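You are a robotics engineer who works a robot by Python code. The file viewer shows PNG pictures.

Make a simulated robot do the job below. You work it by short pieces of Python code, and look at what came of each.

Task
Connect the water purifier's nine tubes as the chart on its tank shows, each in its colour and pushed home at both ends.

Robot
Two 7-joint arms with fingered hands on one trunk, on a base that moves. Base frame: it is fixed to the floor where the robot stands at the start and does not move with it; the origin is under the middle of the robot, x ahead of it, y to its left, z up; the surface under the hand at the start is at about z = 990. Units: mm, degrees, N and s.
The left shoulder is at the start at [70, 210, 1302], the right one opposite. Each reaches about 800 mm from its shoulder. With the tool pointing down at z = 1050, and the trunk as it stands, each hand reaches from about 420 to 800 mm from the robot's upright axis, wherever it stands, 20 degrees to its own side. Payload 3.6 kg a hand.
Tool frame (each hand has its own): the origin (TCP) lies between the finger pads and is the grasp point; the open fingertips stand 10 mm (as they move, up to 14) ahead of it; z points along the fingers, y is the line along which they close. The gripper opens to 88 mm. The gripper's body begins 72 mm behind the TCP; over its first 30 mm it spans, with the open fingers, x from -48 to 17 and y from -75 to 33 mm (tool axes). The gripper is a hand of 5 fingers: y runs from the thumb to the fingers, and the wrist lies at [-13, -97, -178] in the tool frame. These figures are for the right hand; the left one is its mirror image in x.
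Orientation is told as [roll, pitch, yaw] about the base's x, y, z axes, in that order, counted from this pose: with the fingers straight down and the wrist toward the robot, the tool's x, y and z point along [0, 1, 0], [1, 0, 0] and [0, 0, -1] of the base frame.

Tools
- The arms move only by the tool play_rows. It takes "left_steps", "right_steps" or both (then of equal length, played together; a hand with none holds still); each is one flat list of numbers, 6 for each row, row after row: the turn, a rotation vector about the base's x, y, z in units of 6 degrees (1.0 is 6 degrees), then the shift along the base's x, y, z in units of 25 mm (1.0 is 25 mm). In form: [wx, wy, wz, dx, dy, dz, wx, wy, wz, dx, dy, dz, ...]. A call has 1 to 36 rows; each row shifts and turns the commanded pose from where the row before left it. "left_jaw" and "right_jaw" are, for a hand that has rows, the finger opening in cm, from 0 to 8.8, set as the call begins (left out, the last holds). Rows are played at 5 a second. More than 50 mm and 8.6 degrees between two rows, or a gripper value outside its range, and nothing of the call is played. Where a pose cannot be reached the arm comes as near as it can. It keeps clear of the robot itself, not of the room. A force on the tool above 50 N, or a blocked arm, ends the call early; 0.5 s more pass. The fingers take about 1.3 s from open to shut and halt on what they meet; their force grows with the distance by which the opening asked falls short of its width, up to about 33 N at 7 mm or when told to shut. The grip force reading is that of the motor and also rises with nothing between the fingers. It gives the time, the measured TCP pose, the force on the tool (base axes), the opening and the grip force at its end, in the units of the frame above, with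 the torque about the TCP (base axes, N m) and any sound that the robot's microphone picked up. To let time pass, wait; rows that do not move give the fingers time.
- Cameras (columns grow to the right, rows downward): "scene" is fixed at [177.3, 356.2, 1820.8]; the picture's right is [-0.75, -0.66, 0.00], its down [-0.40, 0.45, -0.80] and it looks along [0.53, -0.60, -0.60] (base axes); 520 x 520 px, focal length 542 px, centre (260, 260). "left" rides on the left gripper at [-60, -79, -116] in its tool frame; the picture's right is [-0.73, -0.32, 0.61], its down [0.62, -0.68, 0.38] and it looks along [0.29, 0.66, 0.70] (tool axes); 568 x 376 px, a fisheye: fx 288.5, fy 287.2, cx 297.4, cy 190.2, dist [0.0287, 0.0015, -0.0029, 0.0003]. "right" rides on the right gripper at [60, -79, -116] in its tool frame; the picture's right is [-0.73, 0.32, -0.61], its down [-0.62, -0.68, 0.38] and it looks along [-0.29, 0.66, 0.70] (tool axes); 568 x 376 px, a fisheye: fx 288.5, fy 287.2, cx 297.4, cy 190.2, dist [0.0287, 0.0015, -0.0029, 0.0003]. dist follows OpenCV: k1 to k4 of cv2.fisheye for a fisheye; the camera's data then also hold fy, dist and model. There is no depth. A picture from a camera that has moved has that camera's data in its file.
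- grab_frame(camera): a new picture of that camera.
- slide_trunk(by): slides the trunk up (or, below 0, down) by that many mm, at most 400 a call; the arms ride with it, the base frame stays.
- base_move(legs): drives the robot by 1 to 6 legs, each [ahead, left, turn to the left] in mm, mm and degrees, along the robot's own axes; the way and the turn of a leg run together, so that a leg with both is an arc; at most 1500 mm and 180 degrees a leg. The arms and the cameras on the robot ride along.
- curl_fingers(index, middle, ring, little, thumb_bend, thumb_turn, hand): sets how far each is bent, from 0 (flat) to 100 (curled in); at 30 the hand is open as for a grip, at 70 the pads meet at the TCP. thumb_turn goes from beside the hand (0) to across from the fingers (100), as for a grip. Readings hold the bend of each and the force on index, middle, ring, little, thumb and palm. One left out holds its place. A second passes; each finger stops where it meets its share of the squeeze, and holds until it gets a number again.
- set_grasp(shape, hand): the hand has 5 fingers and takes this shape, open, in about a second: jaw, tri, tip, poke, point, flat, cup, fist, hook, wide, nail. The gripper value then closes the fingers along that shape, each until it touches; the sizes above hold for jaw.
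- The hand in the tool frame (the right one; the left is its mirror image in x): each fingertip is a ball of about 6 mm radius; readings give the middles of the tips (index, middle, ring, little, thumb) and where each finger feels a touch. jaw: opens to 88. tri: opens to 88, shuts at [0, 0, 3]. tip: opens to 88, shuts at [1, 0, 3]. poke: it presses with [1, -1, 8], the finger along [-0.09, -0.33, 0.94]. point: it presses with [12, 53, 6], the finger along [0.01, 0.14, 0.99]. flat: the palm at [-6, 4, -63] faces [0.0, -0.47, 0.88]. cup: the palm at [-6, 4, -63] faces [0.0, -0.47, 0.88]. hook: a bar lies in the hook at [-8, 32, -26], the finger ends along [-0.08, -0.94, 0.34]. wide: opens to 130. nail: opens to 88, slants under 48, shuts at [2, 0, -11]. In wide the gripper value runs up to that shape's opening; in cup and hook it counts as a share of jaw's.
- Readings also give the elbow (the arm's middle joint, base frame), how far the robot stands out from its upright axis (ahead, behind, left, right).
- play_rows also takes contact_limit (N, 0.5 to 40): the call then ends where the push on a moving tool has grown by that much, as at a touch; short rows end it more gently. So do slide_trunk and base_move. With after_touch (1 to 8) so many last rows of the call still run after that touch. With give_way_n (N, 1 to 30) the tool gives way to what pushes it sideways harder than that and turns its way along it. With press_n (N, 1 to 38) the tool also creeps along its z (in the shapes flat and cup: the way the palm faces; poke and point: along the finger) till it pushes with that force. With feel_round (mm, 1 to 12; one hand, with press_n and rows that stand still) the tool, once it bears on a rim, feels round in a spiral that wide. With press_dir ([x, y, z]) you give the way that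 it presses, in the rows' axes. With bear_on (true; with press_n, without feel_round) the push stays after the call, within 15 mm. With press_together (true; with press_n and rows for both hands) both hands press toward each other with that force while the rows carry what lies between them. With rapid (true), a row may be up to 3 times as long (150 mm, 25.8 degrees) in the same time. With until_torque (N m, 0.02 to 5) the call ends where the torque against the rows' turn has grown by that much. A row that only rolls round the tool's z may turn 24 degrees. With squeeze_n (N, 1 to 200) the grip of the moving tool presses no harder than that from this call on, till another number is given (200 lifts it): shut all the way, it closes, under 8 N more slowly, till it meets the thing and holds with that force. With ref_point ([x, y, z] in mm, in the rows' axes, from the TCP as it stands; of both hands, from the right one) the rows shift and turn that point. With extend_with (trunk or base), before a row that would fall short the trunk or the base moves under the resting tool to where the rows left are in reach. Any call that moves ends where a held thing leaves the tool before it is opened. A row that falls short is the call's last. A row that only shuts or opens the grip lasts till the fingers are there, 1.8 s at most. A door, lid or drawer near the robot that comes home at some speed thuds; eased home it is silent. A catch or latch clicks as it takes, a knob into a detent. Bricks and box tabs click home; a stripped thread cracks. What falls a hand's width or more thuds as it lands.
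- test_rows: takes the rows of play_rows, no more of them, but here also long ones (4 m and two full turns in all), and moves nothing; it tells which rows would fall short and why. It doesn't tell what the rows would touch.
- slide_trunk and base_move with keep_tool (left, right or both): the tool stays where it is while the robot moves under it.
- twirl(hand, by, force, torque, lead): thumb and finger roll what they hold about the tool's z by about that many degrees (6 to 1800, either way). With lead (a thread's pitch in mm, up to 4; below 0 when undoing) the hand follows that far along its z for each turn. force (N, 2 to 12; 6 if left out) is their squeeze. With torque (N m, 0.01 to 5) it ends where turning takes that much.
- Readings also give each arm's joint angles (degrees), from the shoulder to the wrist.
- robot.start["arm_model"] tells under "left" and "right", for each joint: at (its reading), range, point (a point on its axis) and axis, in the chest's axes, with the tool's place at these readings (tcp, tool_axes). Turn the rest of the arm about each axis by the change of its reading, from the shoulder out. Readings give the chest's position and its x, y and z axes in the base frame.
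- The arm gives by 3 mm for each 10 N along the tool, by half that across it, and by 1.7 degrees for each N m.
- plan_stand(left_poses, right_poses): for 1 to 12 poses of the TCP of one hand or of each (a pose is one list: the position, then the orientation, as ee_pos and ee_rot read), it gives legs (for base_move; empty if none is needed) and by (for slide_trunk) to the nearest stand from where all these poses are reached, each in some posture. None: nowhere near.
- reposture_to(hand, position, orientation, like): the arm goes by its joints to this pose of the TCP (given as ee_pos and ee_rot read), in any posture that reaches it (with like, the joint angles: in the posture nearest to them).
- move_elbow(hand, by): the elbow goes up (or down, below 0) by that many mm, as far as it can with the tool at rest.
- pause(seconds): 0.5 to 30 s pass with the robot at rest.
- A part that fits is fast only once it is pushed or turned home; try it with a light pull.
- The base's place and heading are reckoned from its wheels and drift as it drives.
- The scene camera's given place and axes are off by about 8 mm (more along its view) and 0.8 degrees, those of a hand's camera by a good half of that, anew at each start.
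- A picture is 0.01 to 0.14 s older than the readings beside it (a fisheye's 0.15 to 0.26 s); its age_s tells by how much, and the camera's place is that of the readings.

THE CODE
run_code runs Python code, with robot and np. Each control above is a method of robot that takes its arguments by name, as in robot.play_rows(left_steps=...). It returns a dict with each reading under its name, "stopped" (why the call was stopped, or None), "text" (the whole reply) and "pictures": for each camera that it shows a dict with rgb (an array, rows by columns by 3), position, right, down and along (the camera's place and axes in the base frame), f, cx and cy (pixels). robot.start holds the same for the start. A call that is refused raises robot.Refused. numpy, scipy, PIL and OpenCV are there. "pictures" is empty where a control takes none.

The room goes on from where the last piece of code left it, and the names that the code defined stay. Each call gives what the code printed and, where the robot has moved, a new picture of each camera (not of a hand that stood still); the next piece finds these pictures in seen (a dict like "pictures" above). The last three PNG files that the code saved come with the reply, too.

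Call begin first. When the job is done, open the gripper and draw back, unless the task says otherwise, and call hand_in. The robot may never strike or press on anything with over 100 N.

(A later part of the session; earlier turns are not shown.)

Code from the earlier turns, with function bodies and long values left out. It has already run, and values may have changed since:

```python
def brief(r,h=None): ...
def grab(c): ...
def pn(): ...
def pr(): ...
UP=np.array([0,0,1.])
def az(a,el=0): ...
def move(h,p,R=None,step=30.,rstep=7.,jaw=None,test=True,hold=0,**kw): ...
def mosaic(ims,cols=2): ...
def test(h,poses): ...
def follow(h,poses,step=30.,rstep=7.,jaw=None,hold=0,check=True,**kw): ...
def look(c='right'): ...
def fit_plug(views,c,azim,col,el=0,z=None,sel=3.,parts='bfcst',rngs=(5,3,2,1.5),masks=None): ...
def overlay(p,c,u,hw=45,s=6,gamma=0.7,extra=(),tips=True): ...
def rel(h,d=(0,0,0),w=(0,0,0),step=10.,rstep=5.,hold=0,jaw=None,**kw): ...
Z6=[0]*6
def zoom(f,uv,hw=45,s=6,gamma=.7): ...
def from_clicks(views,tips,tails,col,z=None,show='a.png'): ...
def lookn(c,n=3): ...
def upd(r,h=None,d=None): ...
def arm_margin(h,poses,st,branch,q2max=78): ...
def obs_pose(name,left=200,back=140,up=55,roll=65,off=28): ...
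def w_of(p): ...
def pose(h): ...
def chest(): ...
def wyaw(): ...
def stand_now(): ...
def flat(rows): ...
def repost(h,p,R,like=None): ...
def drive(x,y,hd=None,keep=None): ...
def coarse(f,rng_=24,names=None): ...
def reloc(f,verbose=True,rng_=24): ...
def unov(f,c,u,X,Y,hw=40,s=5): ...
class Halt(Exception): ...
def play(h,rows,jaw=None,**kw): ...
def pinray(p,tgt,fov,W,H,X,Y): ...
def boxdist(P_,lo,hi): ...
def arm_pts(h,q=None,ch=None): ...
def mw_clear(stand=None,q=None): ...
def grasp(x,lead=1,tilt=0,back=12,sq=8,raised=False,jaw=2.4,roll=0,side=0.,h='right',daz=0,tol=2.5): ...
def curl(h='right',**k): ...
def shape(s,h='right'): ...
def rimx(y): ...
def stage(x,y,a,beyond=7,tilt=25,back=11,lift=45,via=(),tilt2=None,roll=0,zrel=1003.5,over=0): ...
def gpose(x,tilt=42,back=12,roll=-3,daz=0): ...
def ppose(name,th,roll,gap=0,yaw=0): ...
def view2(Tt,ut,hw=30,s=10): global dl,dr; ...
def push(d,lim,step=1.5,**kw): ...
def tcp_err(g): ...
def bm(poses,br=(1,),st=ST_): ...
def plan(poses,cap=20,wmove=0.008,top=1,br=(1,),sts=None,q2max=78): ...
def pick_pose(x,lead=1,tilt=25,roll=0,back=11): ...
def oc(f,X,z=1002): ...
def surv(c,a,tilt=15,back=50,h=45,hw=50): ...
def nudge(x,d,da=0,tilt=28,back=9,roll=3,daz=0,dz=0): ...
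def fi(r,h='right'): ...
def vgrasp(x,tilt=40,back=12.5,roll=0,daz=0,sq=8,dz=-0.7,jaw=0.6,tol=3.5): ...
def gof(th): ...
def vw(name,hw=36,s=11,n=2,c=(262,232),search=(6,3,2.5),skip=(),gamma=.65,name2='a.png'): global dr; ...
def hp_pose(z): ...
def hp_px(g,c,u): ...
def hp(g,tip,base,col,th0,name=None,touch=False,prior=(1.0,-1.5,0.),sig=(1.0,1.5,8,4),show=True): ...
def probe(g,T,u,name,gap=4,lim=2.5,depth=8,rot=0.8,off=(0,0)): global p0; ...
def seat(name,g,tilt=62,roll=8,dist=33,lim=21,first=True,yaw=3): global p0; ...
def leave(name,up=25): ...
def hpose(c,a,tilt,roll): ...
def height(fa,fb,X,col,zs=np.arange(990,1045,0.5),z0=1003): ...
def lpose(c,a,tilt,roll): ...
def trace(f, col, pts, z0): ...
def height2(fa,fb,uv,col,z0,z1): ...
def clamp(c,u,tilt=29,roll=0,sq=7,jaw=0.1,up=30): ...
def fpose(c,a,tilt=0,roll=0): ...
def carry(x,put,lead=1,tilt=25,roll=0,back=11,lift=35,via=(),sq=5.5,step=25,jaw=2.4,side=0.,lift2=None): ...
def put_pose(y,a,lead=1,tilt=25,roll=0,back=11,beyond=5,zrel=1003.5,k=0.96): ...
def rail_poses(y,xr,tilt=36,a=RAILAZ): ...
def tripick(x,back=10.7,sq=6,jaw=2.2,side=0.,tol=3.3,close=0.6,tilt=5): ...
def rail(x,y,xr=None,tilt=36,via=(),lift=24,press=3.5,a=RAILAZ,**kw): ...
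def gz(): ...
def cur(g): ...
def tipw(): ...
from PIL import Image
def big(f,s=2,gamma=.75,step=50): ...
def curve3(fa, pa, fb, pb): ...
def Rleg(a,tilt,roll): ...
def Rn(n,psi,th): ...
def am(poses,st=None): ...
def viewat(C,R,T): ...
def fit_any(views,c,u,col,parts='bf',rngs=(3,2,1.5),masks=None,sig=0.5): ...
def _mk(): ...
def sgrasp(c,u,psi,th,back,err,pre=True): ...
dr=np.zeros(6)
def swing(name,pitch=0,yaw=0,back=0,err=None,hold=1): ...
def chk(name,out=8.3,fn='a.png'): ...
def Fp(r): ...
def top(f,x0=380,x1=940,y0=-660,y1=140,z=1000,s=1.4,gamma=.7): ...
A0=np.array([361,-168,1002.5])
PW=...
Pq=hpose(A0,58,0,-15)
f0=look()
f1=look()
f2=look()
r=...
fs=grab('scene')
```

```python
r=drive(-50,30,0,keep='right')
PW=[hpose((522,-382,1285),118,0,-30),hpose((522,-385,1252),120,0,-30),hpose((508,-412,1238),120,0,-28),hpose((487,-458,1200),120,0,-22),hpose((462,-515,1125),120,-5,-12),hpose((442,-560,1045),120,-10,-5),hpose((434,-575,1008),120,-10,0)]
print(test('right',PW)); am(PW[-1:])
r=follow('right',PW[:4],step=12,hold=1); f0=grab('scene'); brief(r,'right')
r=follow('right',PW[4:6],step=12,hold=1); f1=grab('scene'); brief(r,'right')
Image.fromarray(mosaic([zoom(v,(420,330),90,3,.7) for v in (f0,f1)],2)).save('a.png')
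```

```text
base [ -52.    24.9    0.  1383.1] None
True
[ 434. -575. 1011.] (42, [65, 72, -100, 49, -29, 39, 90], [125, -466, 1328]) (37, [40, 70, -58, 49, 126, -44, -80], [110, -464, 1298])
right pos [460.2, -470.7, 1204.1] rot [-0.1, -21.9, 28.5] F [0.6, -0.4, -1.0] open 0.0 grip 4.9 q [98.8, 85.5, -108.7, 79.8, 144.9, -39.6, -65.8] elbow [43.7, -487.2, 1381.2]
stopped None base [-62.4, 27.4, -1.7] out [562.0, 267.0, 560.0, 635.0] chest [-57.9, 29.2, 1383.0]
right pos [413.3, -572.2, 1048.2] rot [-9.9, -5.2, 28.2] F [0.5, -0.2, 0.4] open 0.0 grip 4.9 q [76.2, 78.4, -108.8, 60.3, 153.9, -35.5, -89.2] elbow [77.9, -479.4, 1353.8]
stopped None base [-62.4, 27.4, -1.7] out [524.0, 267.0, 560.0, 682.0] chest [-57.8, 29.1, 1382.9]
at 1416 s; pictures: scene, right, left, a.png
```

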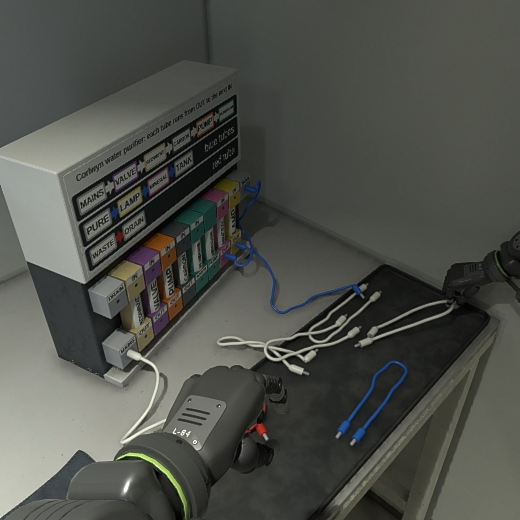

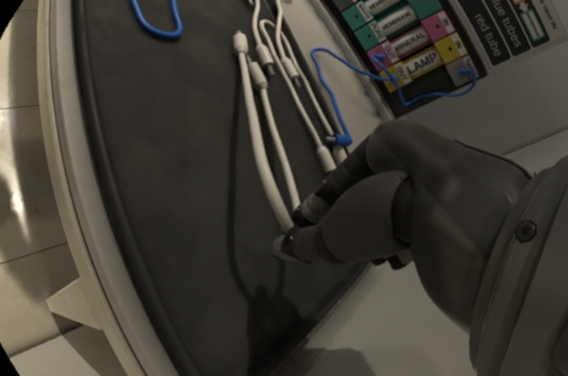

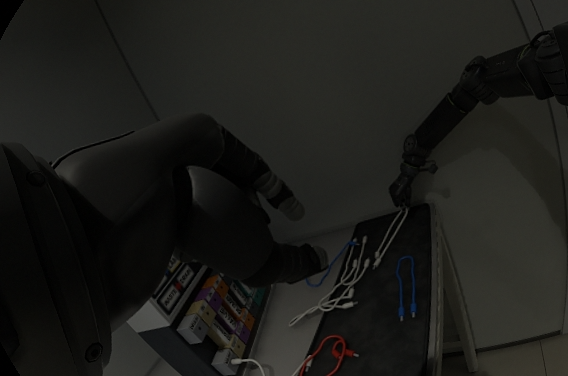

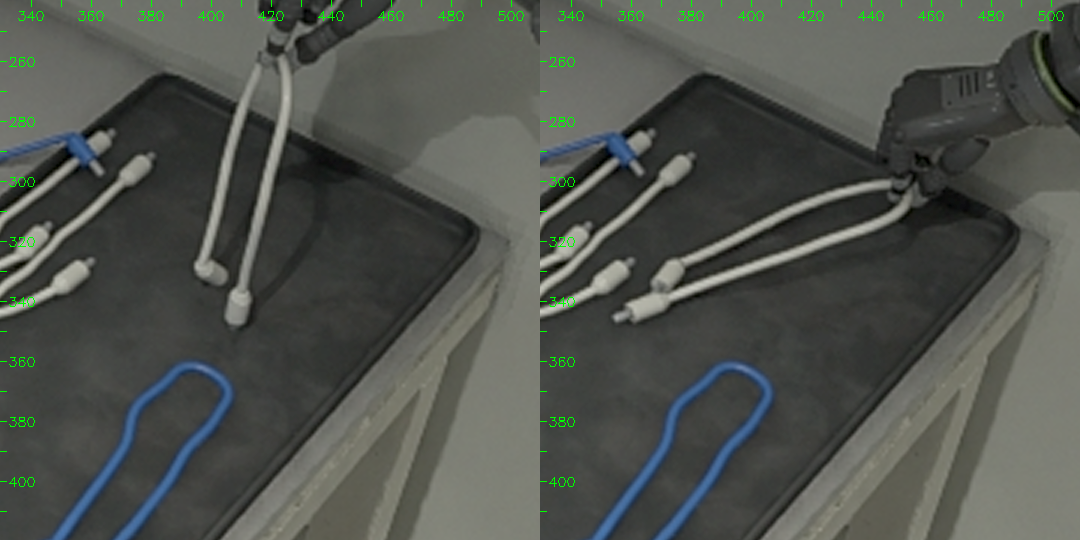

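```python
r=follow('right',[hpose((418,-578,1030),118,-10,0),hpose((420,-578,1015),118,-10,0)],step=8,hold=0)
r=rel('right',(0,0,-10),step=3,contact_limit=2); print(gz())
r=play('right',[Z6]*4,jaw=2.6,squeeze_n=200)
r=follow('right',[hpose((425,-572,1060),112,-8,0),hpose((480,-300,1085),90,0,0)],step=25,hold=2); fa=lookn('right',2)
Image.fromarray(top(fa,380,760,-420,-40,1002,2.2)).save('a.png'); brief(r,'right')
```

```text
[ 419.7 -578.  1005. ]
right pos [460.6, -312.6, 1088.8] rot [-0.3, 0.2, -1.8] F [0.1, 0.2, 0.4] open 27.8 grip 0.1 q [80.2, 70.4, -99.4, 107.6, 49.8, -47.4, 54.8] elbow [120.1, -464.8, 1359.6]
stopped None base [-62.4, 27.4, -1.7] out [571.0, 267.0, 561.0, 557.0] chest [-56.9, 31.3, 1382.2]
at 1425 s; pictures: scene, right, a.png
```

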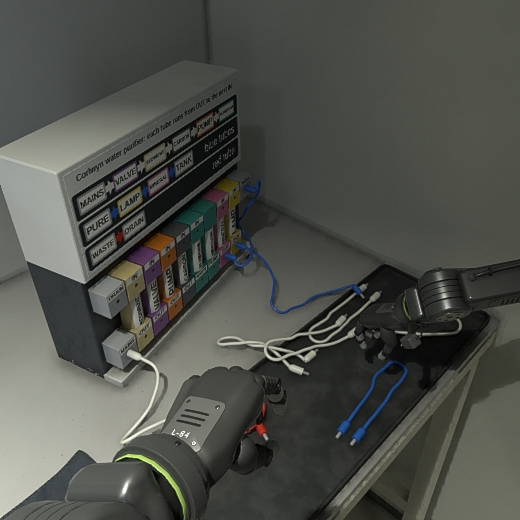

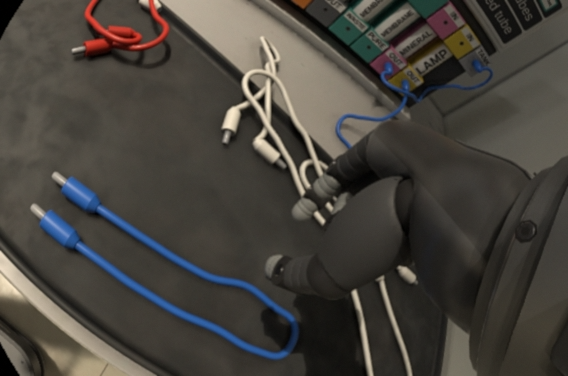

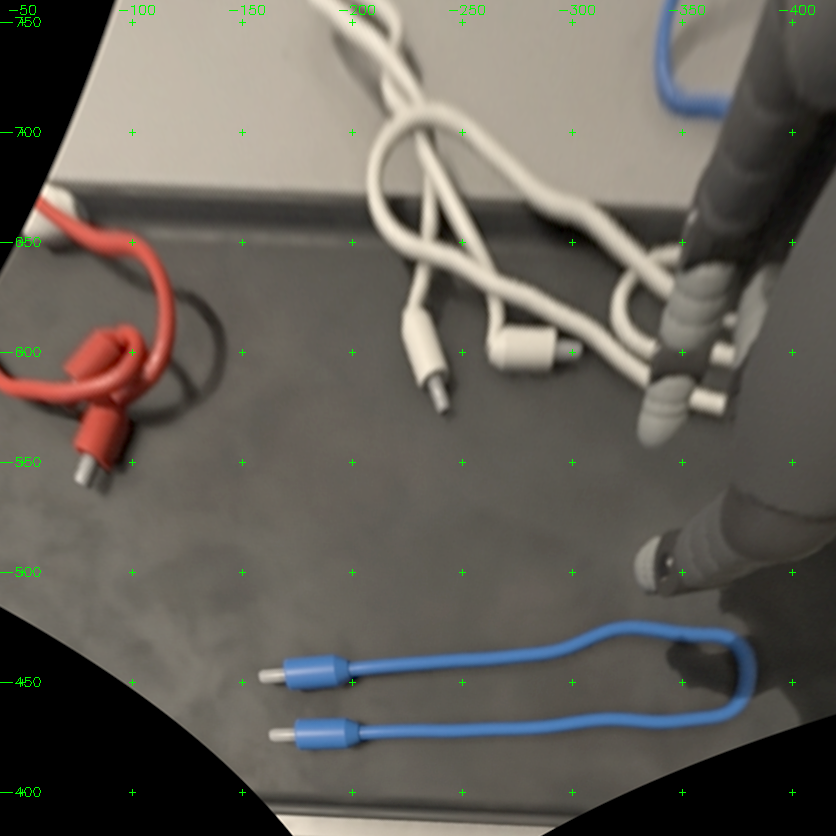

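```python
x=np.array([454,-169,1002,92,0.]); put=put_pose(-158,22,1,25,0,11,beyond=3)
print(put[0].round(1)); xs_=np.array([rimx(-158)+3+26*np.cos(np.radians(22)),-148,1000,22,-22.])
s=plan([pick_pose(x,1,25,0,11),put,gpose(xs_,40,15)],q2max=95,top=3)
```

```text
[ 686.6 -152.4 1006.2]
stand [-20.  60.   0.] margin 22 now -50 [[27, 66, -56, 107, 52, -29, 51], [79, 12, -120, 44, 56, -59, 130]]
stand [-20.  80.   0.] margin 23 now -50 [[21, 67, -49, 105, 58, -29, 42], [79, 15, -119, 45, 55, -58, 129]]
stand [-40. 100.   0.] margin 25 now -50 [[23, 65, -47, 99, 68, -30, 31], [72, 12, -102, 30, 46, -56, 116]]
at 1425 s; pictures: none, as the robot has not moved
```

```python
r=drive(0,90,0)
r=follow('right',[hpose((640,-215,1085),60,15,-15)],step=30,hold=2); f=lookn('right',2); g,d,obs=reloc(f); fa=lookn('right',2)
im1=top(fa,560,800,-300,-20,1006,2.5)
r=follow('right',[hpose((462,-235,1045),92,15,0)],step=30,hold=2); fb=lookn('right',2)
x,n,e=fit_plug([fb],np.array([454,-169,1002.]),92,'b',z=(1002,0.3),sel=1.,rngs=(8,5,3,2,1.5)); print(x.round(1),n,e)
Image.fromarray(mosaic([im1,overlay(fb,x[:3],az(x[3],x[4]),hw=60,s=5)],2)).save('a.png')
```

```text
base [   0.9   93.2   -0.3 1383.2] None
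reg right [1.69 1.58 0.89 0.02 0.3  0.27] {'L1': 0.05, 'L2': 0.03, 'L3': 0.03, 'L4': 0.08, 'L5': 0.02, 'L6': 0.06, 'U7': 0.01, 'U8': 0.05}
[ 454.2 -170.2 1002.    94.7   -0. ] [47] 0.26937082084509867
at 1431 s; pictures: scene, right, left, a.png
```

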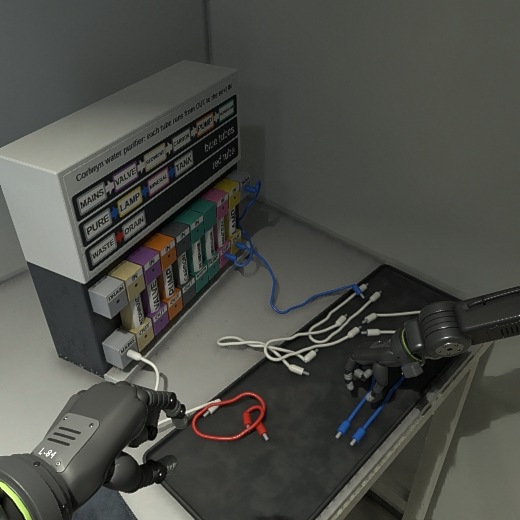

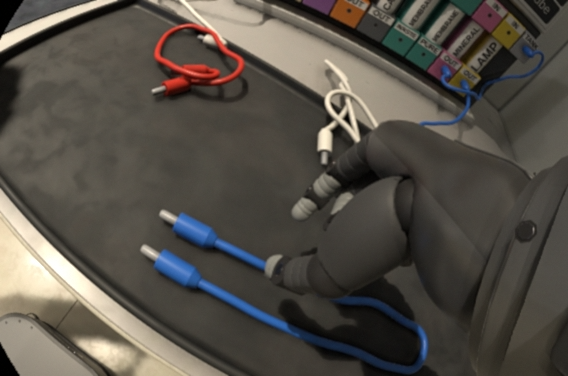

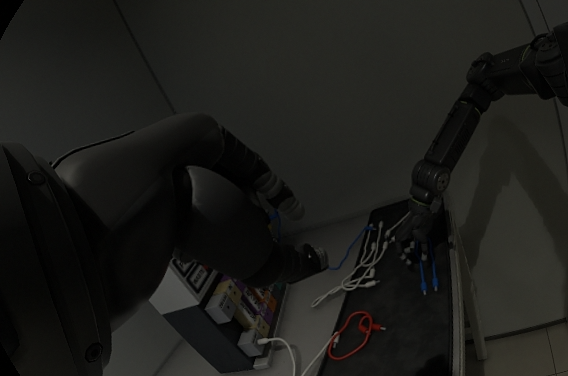

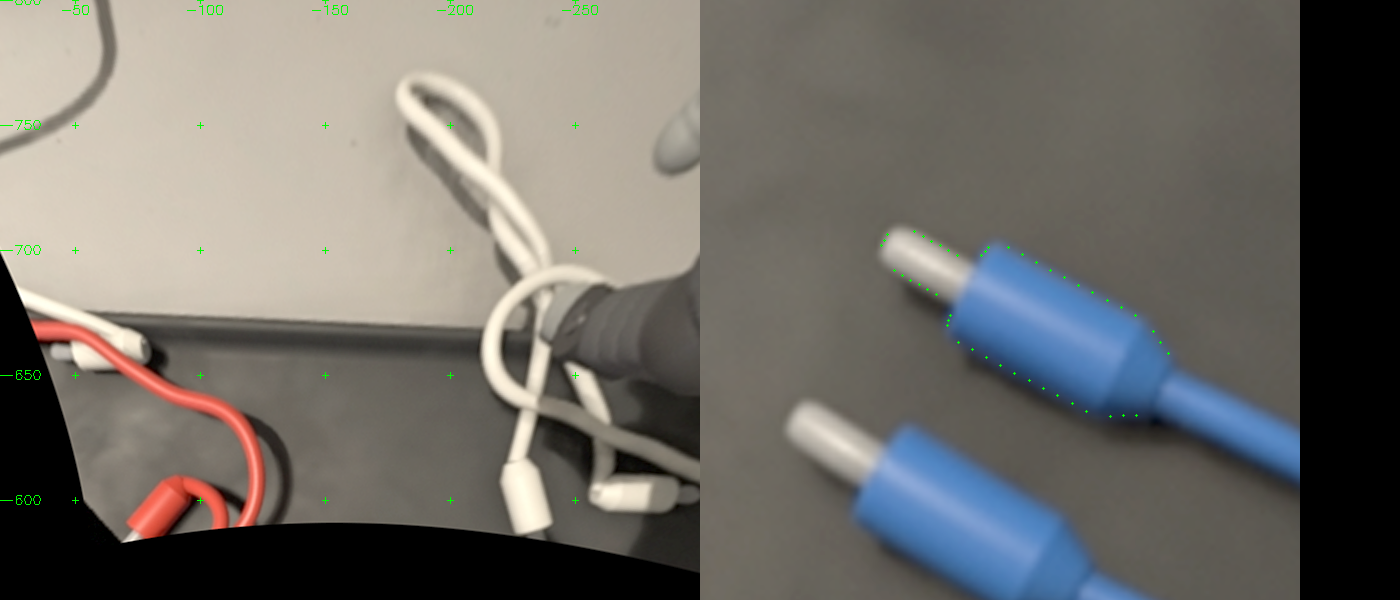

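```python
put=put_pose(-160,26,1,25,0,11,beyond=4)
via=[hpose((510,-145,1032),65,25,0),hpose((600,-150,1036),38,25,0)]
r=carry(x,put,1,25,via=via,jaw=2.0,side=-1.0,lift=28,lift2=25)
V=surv(np.array([690,-150,1003.]),26,tilt=22)
```

```text
touch z 1005.0 want 1004.7 [None, None, None, None, [-3.7, -18.0, 8.8]]
pos [437.4, -196.6, 1004.9] rot [24.7, 0.3, 2.7] F [-0.13, -0.26, 3.1] M [0.01, -0.04, 0.0] open 7.6 grip 5.6 ff [5.5, 0.0, 0.0, 0.1, 6.0, 0.1] tips [[-0.4, 11.0, 3.9], [-7.5, -2.3, -48.4], [-0.8, -11.3, 4.4]] stop None [('right_touch', [[0.3, 8.3, 3.8], None, None, None, [-1.1, -7.3, 4.0]])]
t 1442.0 open 11.3 ff [2.9, 0.0, 3.0] tips [[1.1, 7.6, 1.5], [-7.5, -2.3, -48.4], [-0.4, -7.8, 0.7]] F [0.1, 0.5, 0.9] touch [[0.4, 6.8, 2.4], [0.7, -6.0, 2.2]] 
held for 4.6
at 1448 s; pictures: scene, right, a.png
```

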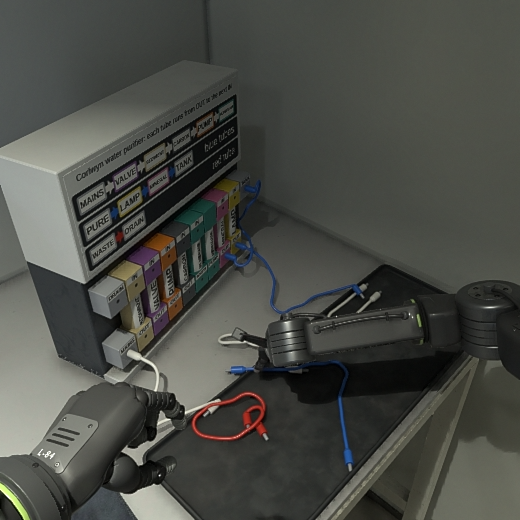

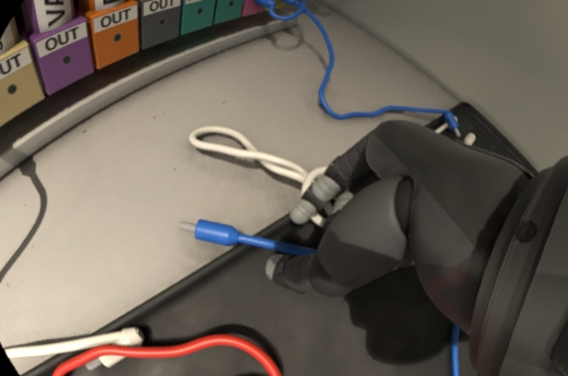

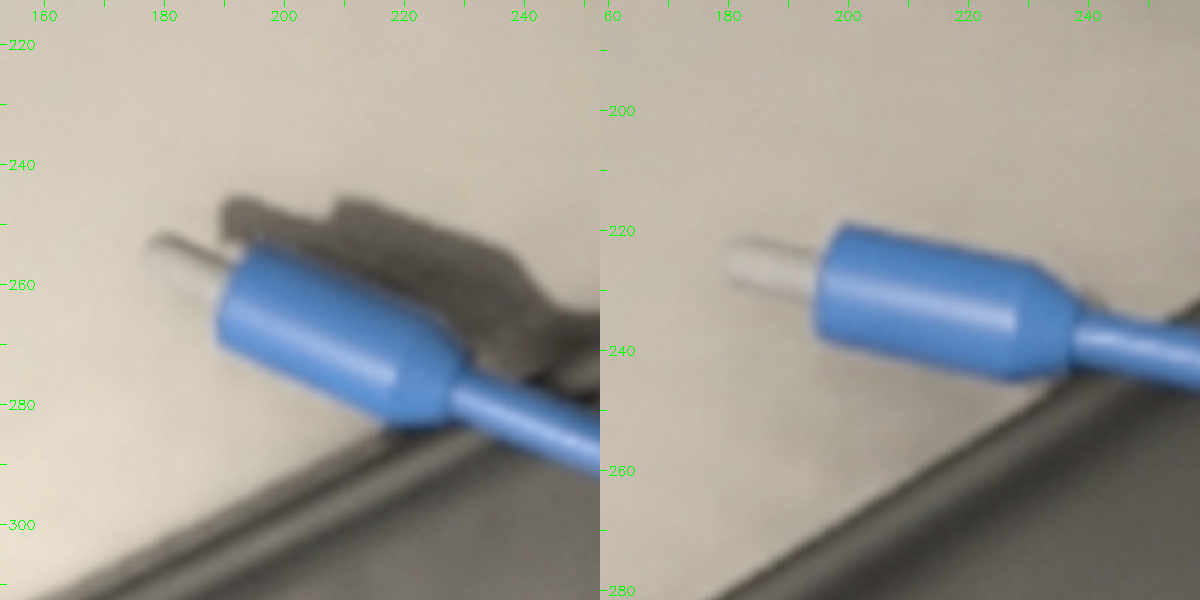

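```python
x=from_clicks(V,[(177.5,253),(179.5,224.8)],[(229.5,277.5),(238.5,236.8)],'b')
print(x[:3]-28*az(x[3],x[4]), rimx(x[1]-12))
Pt=ppose('L6',42,6,38); s=plan([gpose(x,42,15),Pt,ppose('L6',48,6,0)],q2max=95,top=2); am([gpose(x,42,15)])
```

```text
len 42.2 plug [ 694.9 -144.6 1006.5   36.7   -7.2] [42, 45] 0.34
[ 672.59 -161.18 1010.05] 669.7371020867854
stand [100. 140.  15.] margin 25 now -50 [[10, 72, -44, 106, 2, -55, 142], [52, 44, -41, 27, 26, -28, 109]]
stand [100. 120.  15.] margin 23 now -50 [[20, 72, -55, 107, 2, -58, 145], [50, 46, -42, 35, 22, -33, 117]]
[ 681. -154. 1011.] (9, [86, 28, -136, 71, -155, 40, -15], [347, -244, 1348]) (33, [65, 37, -95, 71, 17, -48, 138], [307, -277, 1275])
at 1448 s; pictures: a.png
```

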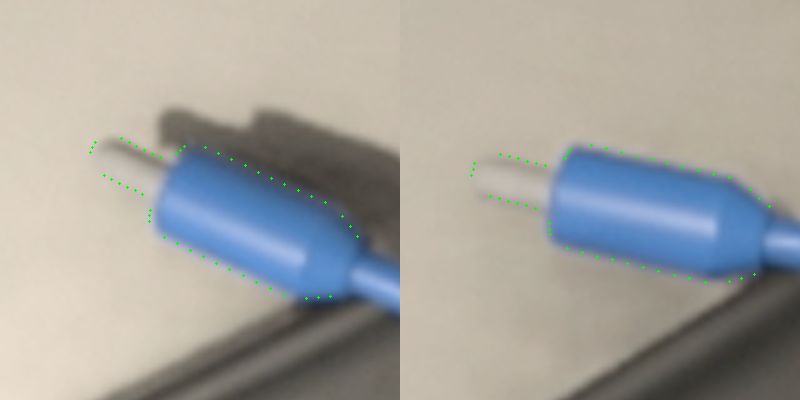

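```python
f0=vgrasp(x,tilt=41,back=14.3,roll=11,sq=7,dz=-0.5); f1=look()
r=rel('right',UP*22+az(x[3])*8,step=6,hold=1); fi(r); f2=look()
Image.fromarray(mosaic([zoom(v,(280,235),45,5,.65) for v in (f0,f1,f2)],3)).save('a.png')
```

```text
z-want 3.7
t 1453.6 open 22.6 ff [0.0, 0.0, 1.2] tips [[6.6, 18.0, 3.8], [-6.8, 17.7, 2.7], [-0.1, -19.1, 3.8]] F [-0.7, 0.2, 1.3] touch [[-3.7, -20.9, 10.1]] stopped in row 7 (right h
Traceback (most recent call last):
  File "code255", line 1, in <module>
    f0=vgrasp(x,tilt=41,back=14.3,roll=11,sq=7,dz=-0.5); f1=look()
  File "code145", line 11, in vgrasp
    if pose('right')[0][2]-p[2]>tol: raise Halt('touched too high')
                                     ^^^^^^^^^^^^^^^^^^^^^^^^^^^^^^
Halt: touched too high
at 1454 s; pictures: scene, right
```

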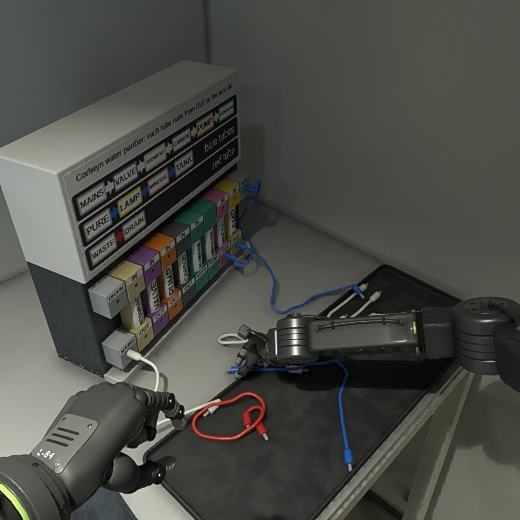

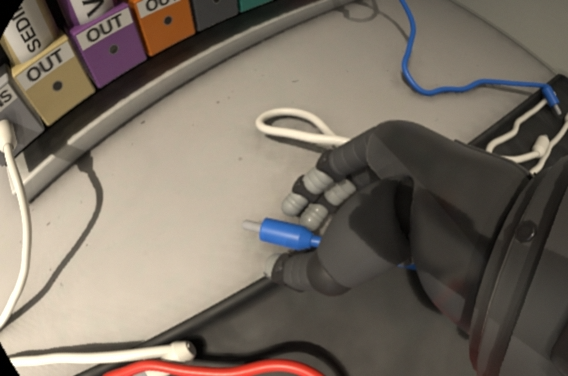

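```python
p,R=gpose(x,41,13.8,11); p=p+R[:,1]*1.0
r=rel('right',UP*2,step=2); r=play('right',[Z6]*3,jaw=1.8); fi(r)
r=move('right',p+UP*5,R,step=3,test=False); r=move('right',p-UP*0.5,R,step=1.5,contact_limit=2.0,test=False); dz=pose('right')[0][2]-p[2]; print(round(dz,1)); fi(r); f0=look()
if dz<1.6:
    r=play('right',[Z6]*7,jaw=0.6,squeeze_n=7); fi(r); f1=look()
    r=rel('right',UP*22+az(x[3])*8,step=6,hold=1); fi(r); f2=look()
    Image.fromarray(mosaic([zoom(v,(280,235),45,5,.65) for v in (f0,f1,f2)],3)).save('a.png')
```

```text
t 1455.0 open 17.4 ff [0.1, 0.0, 0.0] tips [[8.6, 14.6, 3.1], [-6.8, 15.0, 3.9], [-0.1, -16.2, 3.1]] F [-0.1, -0.18, 0.0] touch [] 
0.6
t 1457.4 open 18.0 ff [0.0, 0.0, 1.7] tips [[8.6, 14.6, 3.1], [-6.8, 15.0, 3.9], [1.9, -14.3, 2.2]] F [2.0, -0.1, 1.4] touch [[-4.0, -18.5, 7.6]] stopped in row 4 (right h
t 1459.3 open 9.5 ff [1.7, 2.9, 4.5] tips [[6.6, 11.4, 3.4], [-7.5, 11.4, 3.0], [0.9, -11.4, 2.8]] F [0.37, 0.05, 0.26] touch [[6.0, 7.3, 5.0], [-5.9, 7.0, 2.2], [0.2, -5.8, 2.9]] 
t 1460.6 open 9.5 ff [1.9, 3.0, 4.7] tips [[6.9, 9.8, 3.2], [-7.5, 11.4, 3.0], [0.9, -11.4, 2.8]] F [-1.1, 0.5, -0.5] touch [[6.9, 6.8, 4.1], [-5.5, 7.0, 1.9], [0.2, -6.3, 3.1]]
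at 1461 s; pictures: scene, right, a.png
```

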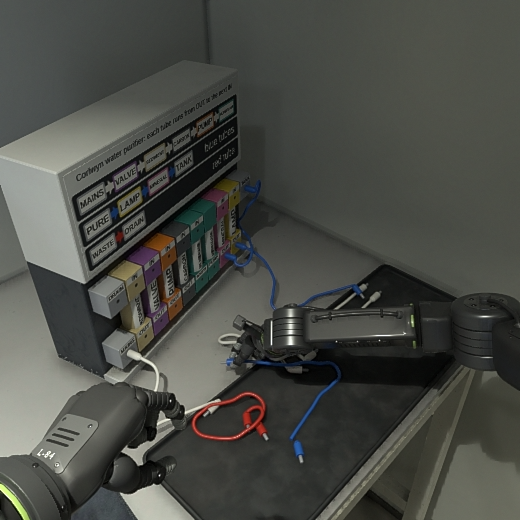

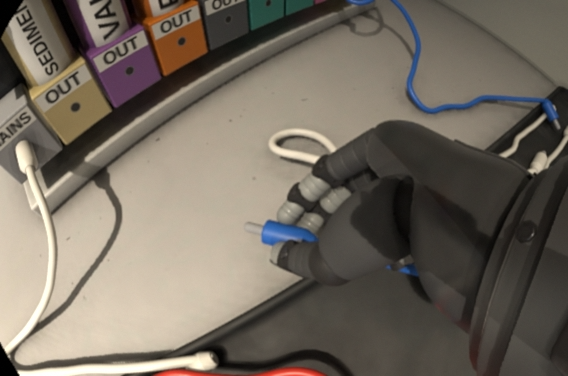

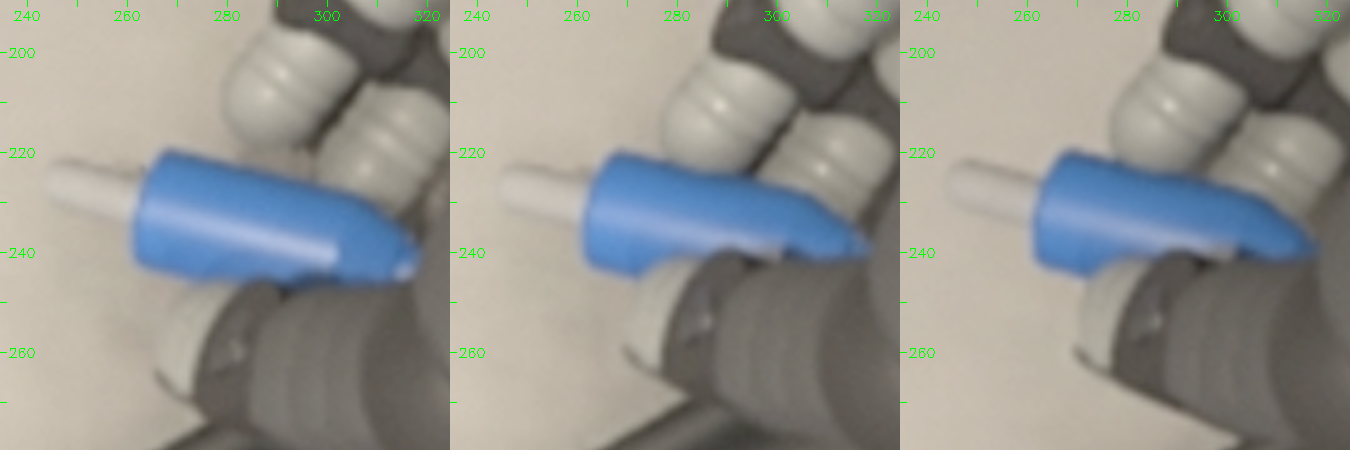

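```python
def goto_port(name,th,roll=6,gap=38,mid=None,st=None,via=()):
    global dr
    Pt=ppose(name,th,roll,gap)
    if mid is not None: r=follow('right',mid,step=15,hold=0); fi(r)
    if st is not None:
        for s_ in st: r=drive(*s_,keep='right')
        fi(r); f=lookn('right',2); reloc(f)
    r=follow('right',list(via)+[Pt],step=15,hold=2); fi(r); brief(r,'right')
    dr=np.zeros(6); return vw(name,c=(245,228),hw=45,s=10)
Pm=hpose((720,-185,1075),25,42,6)
s=plan([Pm,ppose('L6',42,6,38),ppose('L6',50,6,0)],q2max=95,top=3)
```

```text
stand [ 80. 100.  15.] margin 20 now -50 [[28, 71, -49, 104, 18, -61, 145], [56, 39, -43, 22, 19, -27, 117]]
stand [100. 140.  15.] margin 24 now -50 [[4, 73, -24, 106, 18, -57, 140], [51, 45, -40, 29, 23, -27, 113]]
stand [100. 120.  15.] margin 21 now -50 [[12, 73, -34, 107, 17, -60, 144], [48, 46, -41, 36, 20, -31, 121]]
at 1461 s; pictures: none, as the robot has not moved
```

```python
Pm=hpose((745,-215,1078),22,42,6); am([Pm])
for st in ([140,100,12,1384],[160,110,10,1384],[170,80,5,1384]): print(st); am([Pm,ppose('L6',42,6,38),ppose('L6',50,6,0)],st)
```

```text
[ 743. -216. 1080.] (29, [84, 32, -118, 56, -135, 38, -33], [341, -256, 1346]) (36, [73, 34, -94, 56, 36, -44, 136], [328, -265, 1310])
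[140, 100, 12, 1384]
[ 743. -216. 1080.] (4, [99, 74, -134, 109, -160, 56, -10], [417, -349, 1382]) (19, [36, 76, -61, 109, 18, -62, 152], [379, -360, 1314])
[ 853. -321. 1061.] (21, [87, 61, -126, 68, -143, 37, -20], [470, -304, 1359]) (34, [52, 63, -70, 68, 29, -47, 138], [438, -316, 1293])
[ 889. -313. 1061.] (15, [64, 1, 89, 58, 149, 29, -156], [526, -65, 1249]) (39, [39, 50, -40, 58, 14, -42, 131], [444, -278, 1237])
[160, 110, 10, 1384]
[ 743. -216. 1080.] (2, [101, 74, -137, 111, -162, 56, -9], [420, -349, 1385]) (20, [36, 77, -62, 111, 17, -61, 152], [380, -360, 1316])
[ 853. -321. 1061.] (18, [84, 63, -121, 72, -146, 39, -22], [468, -312, 1355]) (33, [47, 63, -62, 72, 26, -48, 136], [435, -319, 1284])
[ 889. -313. 1061.] (11, [87, 53, -133, 63, -153, 32, 0], [499, -279, 1355]) (38, [38, 52, -40, 63, 14, -43, 132], [444, -284, 1237])
[170, 80, 5, 1384]
[ 743. -216. 1080.] (4, [100, 61, -136, 112, -160, 61, -4], [445, -365, 1392]) (14, [54, 68, -80, 112, 17, -67, 154], [397, -384, 1306])
[ 853. -321. 1061.] (18, [88, 53, -126, 74, -146, 43, -16], [478, -334, 1362]) (29, [58, 57, -77, 74, 25, -52, 142], [444, -347, 1290])
[ 889. -313. 1061.] (13, [53, -9, 67, 65, 151, 35, -138], [505, -77, 1208]) (34, [34, 11, 19, 65, -15, -46, 84], [451, -174, 1152])
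at 1461 s; pictures: none, as the robot has not moved
```

```python
g=goto_port('L6',42,mid=[hpose((705,-165,1070),30,41,8),Pm],st=[(160,110,10)],via=[hpose((810,-300,1075),15,42,6)])
```

```text
t 1463.1 open 9.5 ff [2.0, 2.9, 4.6] tips [[6.9, 9.8, 3.2], [-7.5, 11.4, 3.0], [0.9, -11.4, 2.8]] F [-0.1, 0.2, -0.8] touch [[5.6, 7.0, 4.8], [-5.7, 6.2, 2.6], [-0.2, -6.3, 3.1]] 
base [ 161.6  105.4   10.  1388.5] None
t 1467.2 open 9.5 ff [1.5, 3.5, 4.7] tips [[8.5, 10.1, 3.8], [-7.3, 10.6, 4.3], [0.1, -10.8, 1.7]] F [-0.9, -0.2, -0.6] touch [[7.1, 6.9, 5.7], [-5.9, 6.4, 2.0], [0.0, -5.8, 1.5]] 
reg right [-0.96 -1.01  1.9   0.11  0.21  0.12] {'L1': 0.12, 'L2': 0.05, 'L3': 0.07, 'L4': 0.1, 'L5': 0.07, 'L6': 0.12, 'U3': 0.09, 'U4': 0.03}
t 1470.9 open 9.4 ff [1.8, 3.3, 4.7] tips [[8.5, 10.1, 3.8], [-6.6, 10.0, 3.2], [0.9, -11.3, 1.3]] F [0.39, -0.06, -0.21] touch [[5.3, 6.9, 5.2], [-6.3, 7.1, 2.1], [0.3, -6.1, 1.9]] 
right pos [829.0, -347.8, 1061.5] rot [42.1, 6.2, -79.3] F [-0.1, -0.4, -0.5] open 9.4 grip 5.2 q [47.4, 64.6, -64.7, 74.3, 26.0, -48.4, 139.0] elbow [409.2, -336.5, 1291.9]
stopped None base [152.7, 101.4, 8.1] out [623.0, 267.0, 561.0, 591.0] chest [157.0, 105.9, 1388.5]
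reg right [-0.38 -0.27  0.32 -0.04 -0.01  0.05] {'L5': 0.01, 'L6': 0.01}
hole px [211.  216.1]
at 1471 s; pictures: scene, right, left, a.png
```

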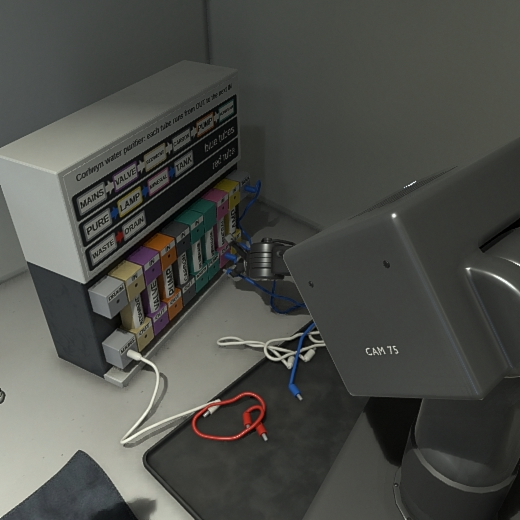

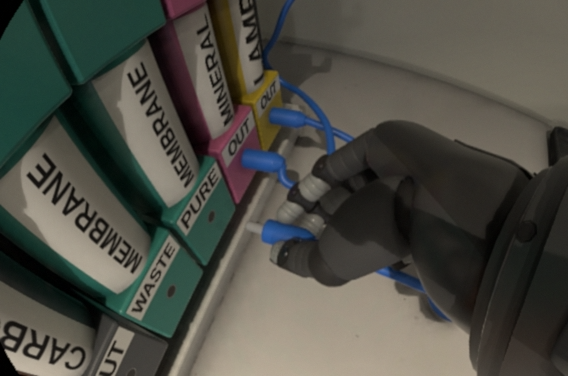

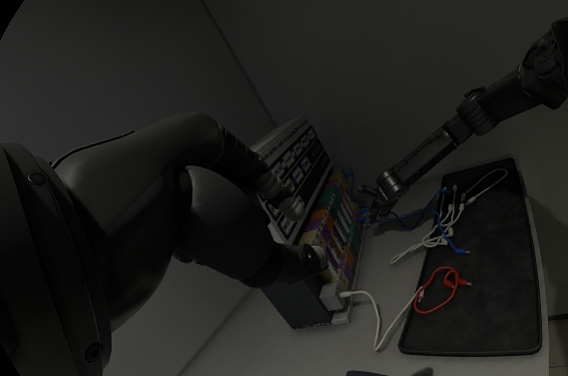

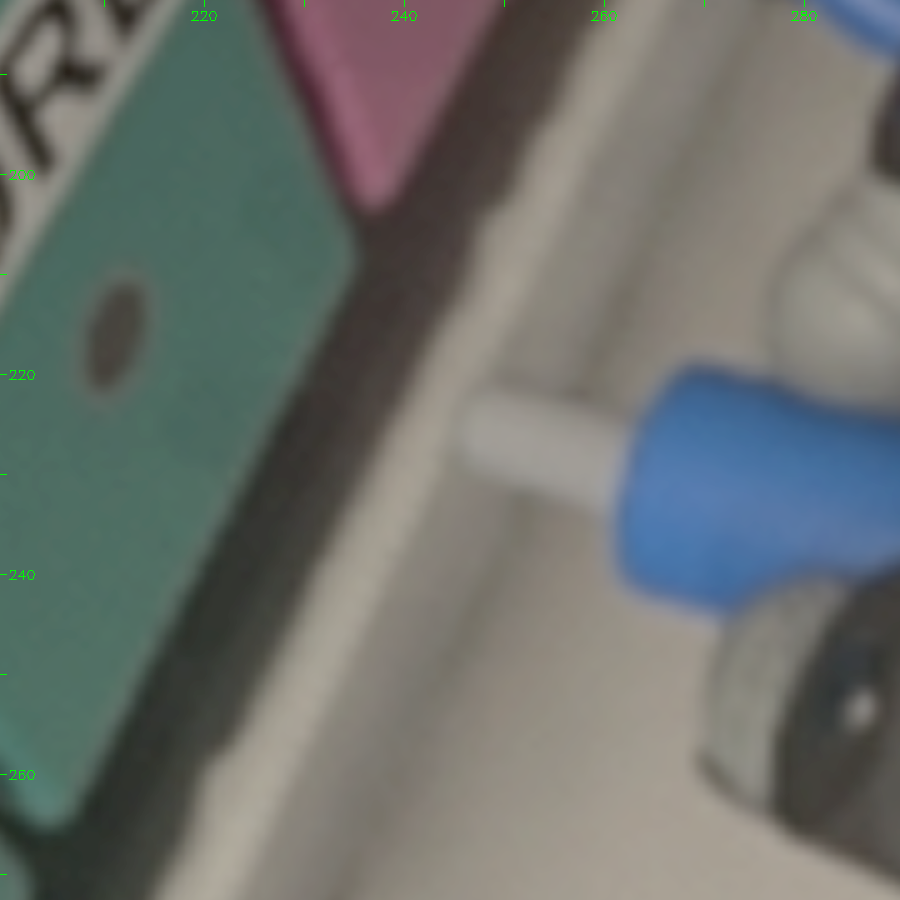

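```python
T,u=hp(g,(245.3,224.6),(262.3,229.8),'b',41,'L6',sig=(1.2,1.5,8,8))
g=probe(g,T,u,'L6',rot=0.85)
```

```text
front,ey,ev,th,yaw [15.8  1.4 -3.4 41.2  0.7] cost 1.1 nE 10 apex [245.3 224.7] base [262.3 229.6]
tip rel port (n,r,up): [-21.91   1.8   -2.46] axis az/el err [-0.8  0.8]
adv 4.4 F(n,r,z) [-0.6 -1.  -0.3] ff [2.2, 4.4, 0.0, 0.0, 7.0, 0.1] stop 
t 1477.5 open 10.0 ff [2.2, 4.4, 7.0] tips [[7.2, 11.3, 3.5], [-7.9, 9.9, 3.4], [-0.4, -10.0, 1.5]] F [-0.8, 0.9, -0.3] touch [[5.5, 7.4, 5.0], [-7.3, 7.3, 2.2], [-0.5, -6.8, 1.9]] stopped in row 12 (right 
register: too few 1
hole px [253.2 226.5]
at 1477 s; pictures: scene, right, b.png, a.png
```

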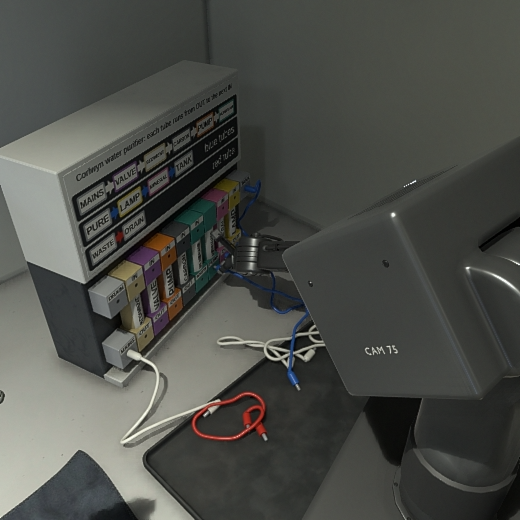

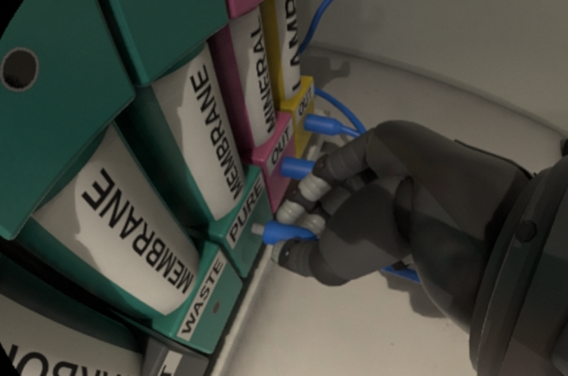

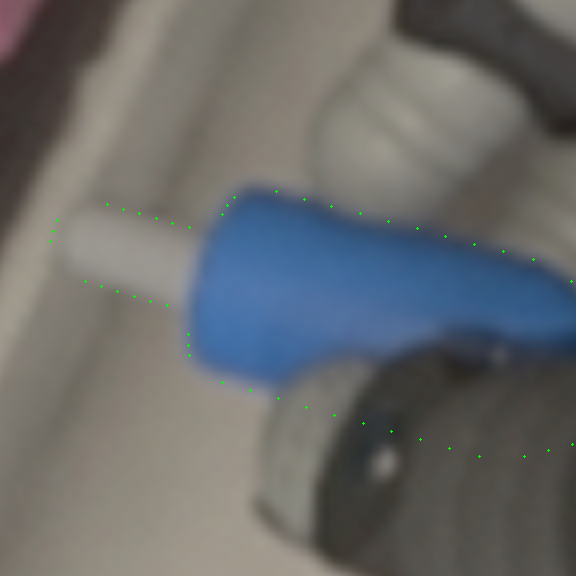

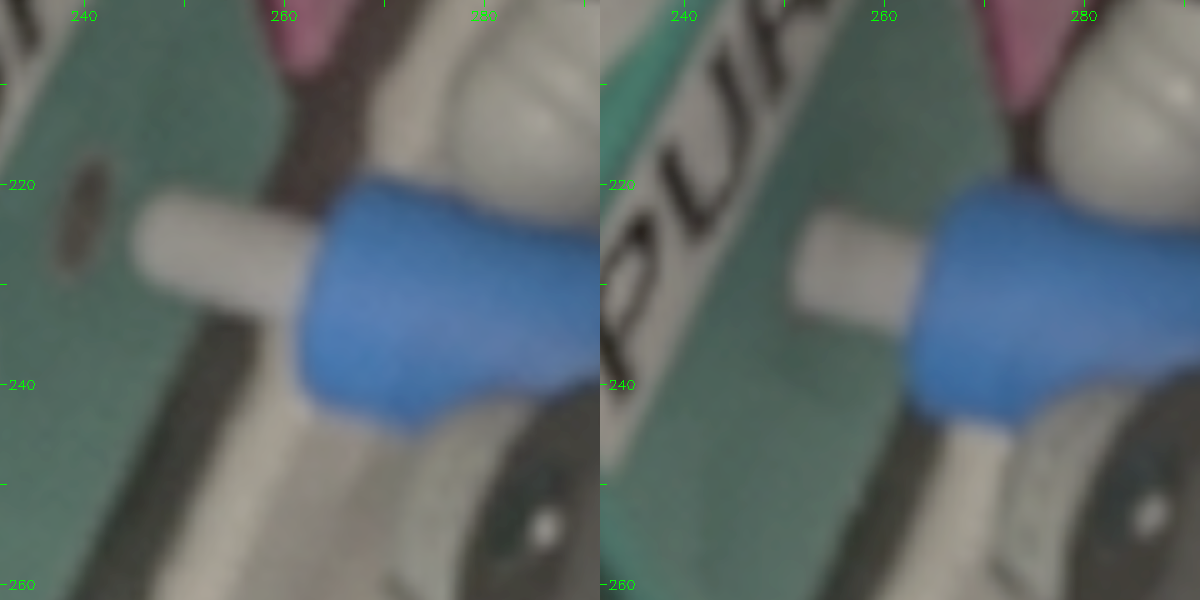

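```python
r=play('right',[Z6]*4,jaw=0.2,squeeze_n=18); fi(r); print(Fp(r))
r=push(5,6,step=1.2); fi(r); g=chk('L6',out=8)
```

```text
t 1478.5 open 8.8 ff [4.2, 7.2, 11.3] tips [[7.5, 10.4, 2.8], [-6.9, 9.7, 3.5], [1.4, -9.1, 1.6]] F [-0.79, 0.62, 0.08] touch [[6.2, 6.4, 5.0], [-5.9, 6.9, 2.2], [-0.8, -5.1, 1.0]] 
[-0.7 -0.8  0.1]
adv 9.2 F(n,r,z) [-3.6 -1.8  2.1] ff [6.6, 9.0, 0.0, 0.0, 17.8, 0.0]  
t 1480.1 open 9.0 ff [6.6, 9.0, 17.8] tips [[6.7, 10.4, 2.9], [-11.2, 9.9, 2.9], [1.0, -7.5, 0.9]] F [-3.9, 1.1, 2.1] touch [[6.6, 7.5, 4.0], [-9.6, 6.7, 2.6], [-1.2, -5.5, 1.5]]
at 1480 s; pictures: scene, right, a.png
```

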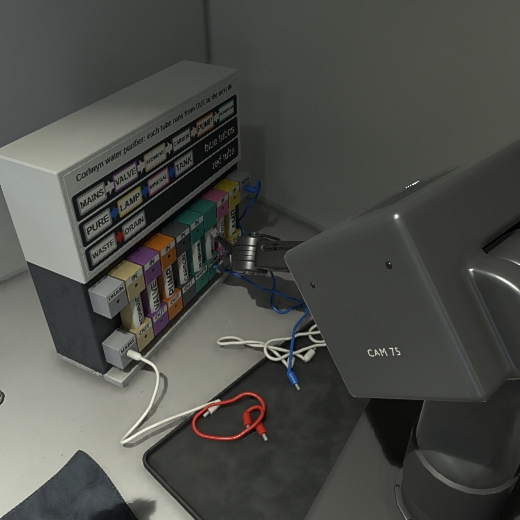

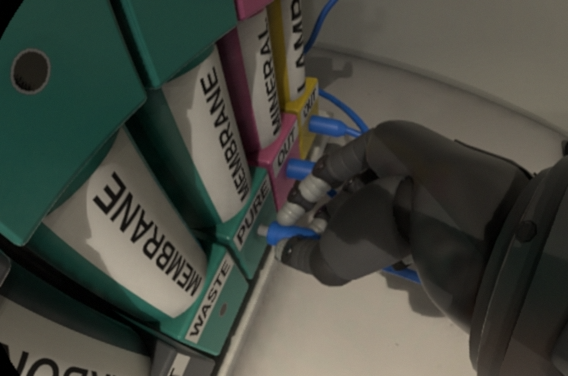

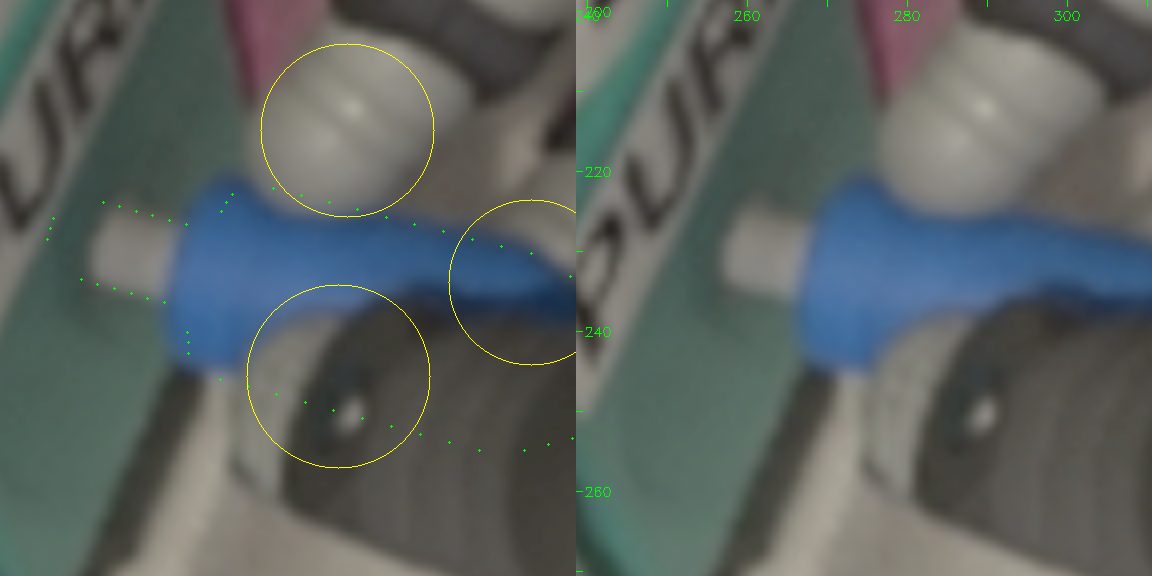

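```python
r=rel('right',-pn()*2.0+UP*0.7-pr()*0.7,step=2,hold=1); print(Fp(r))
r=play('right',[Z6]*3,jaw=2.4,squeeze_n=200); g=chk('L6',out=8)
```

```text
[-0.7  0.5  0.7]
at 1483 s; pictures: scene, right, a.png
```

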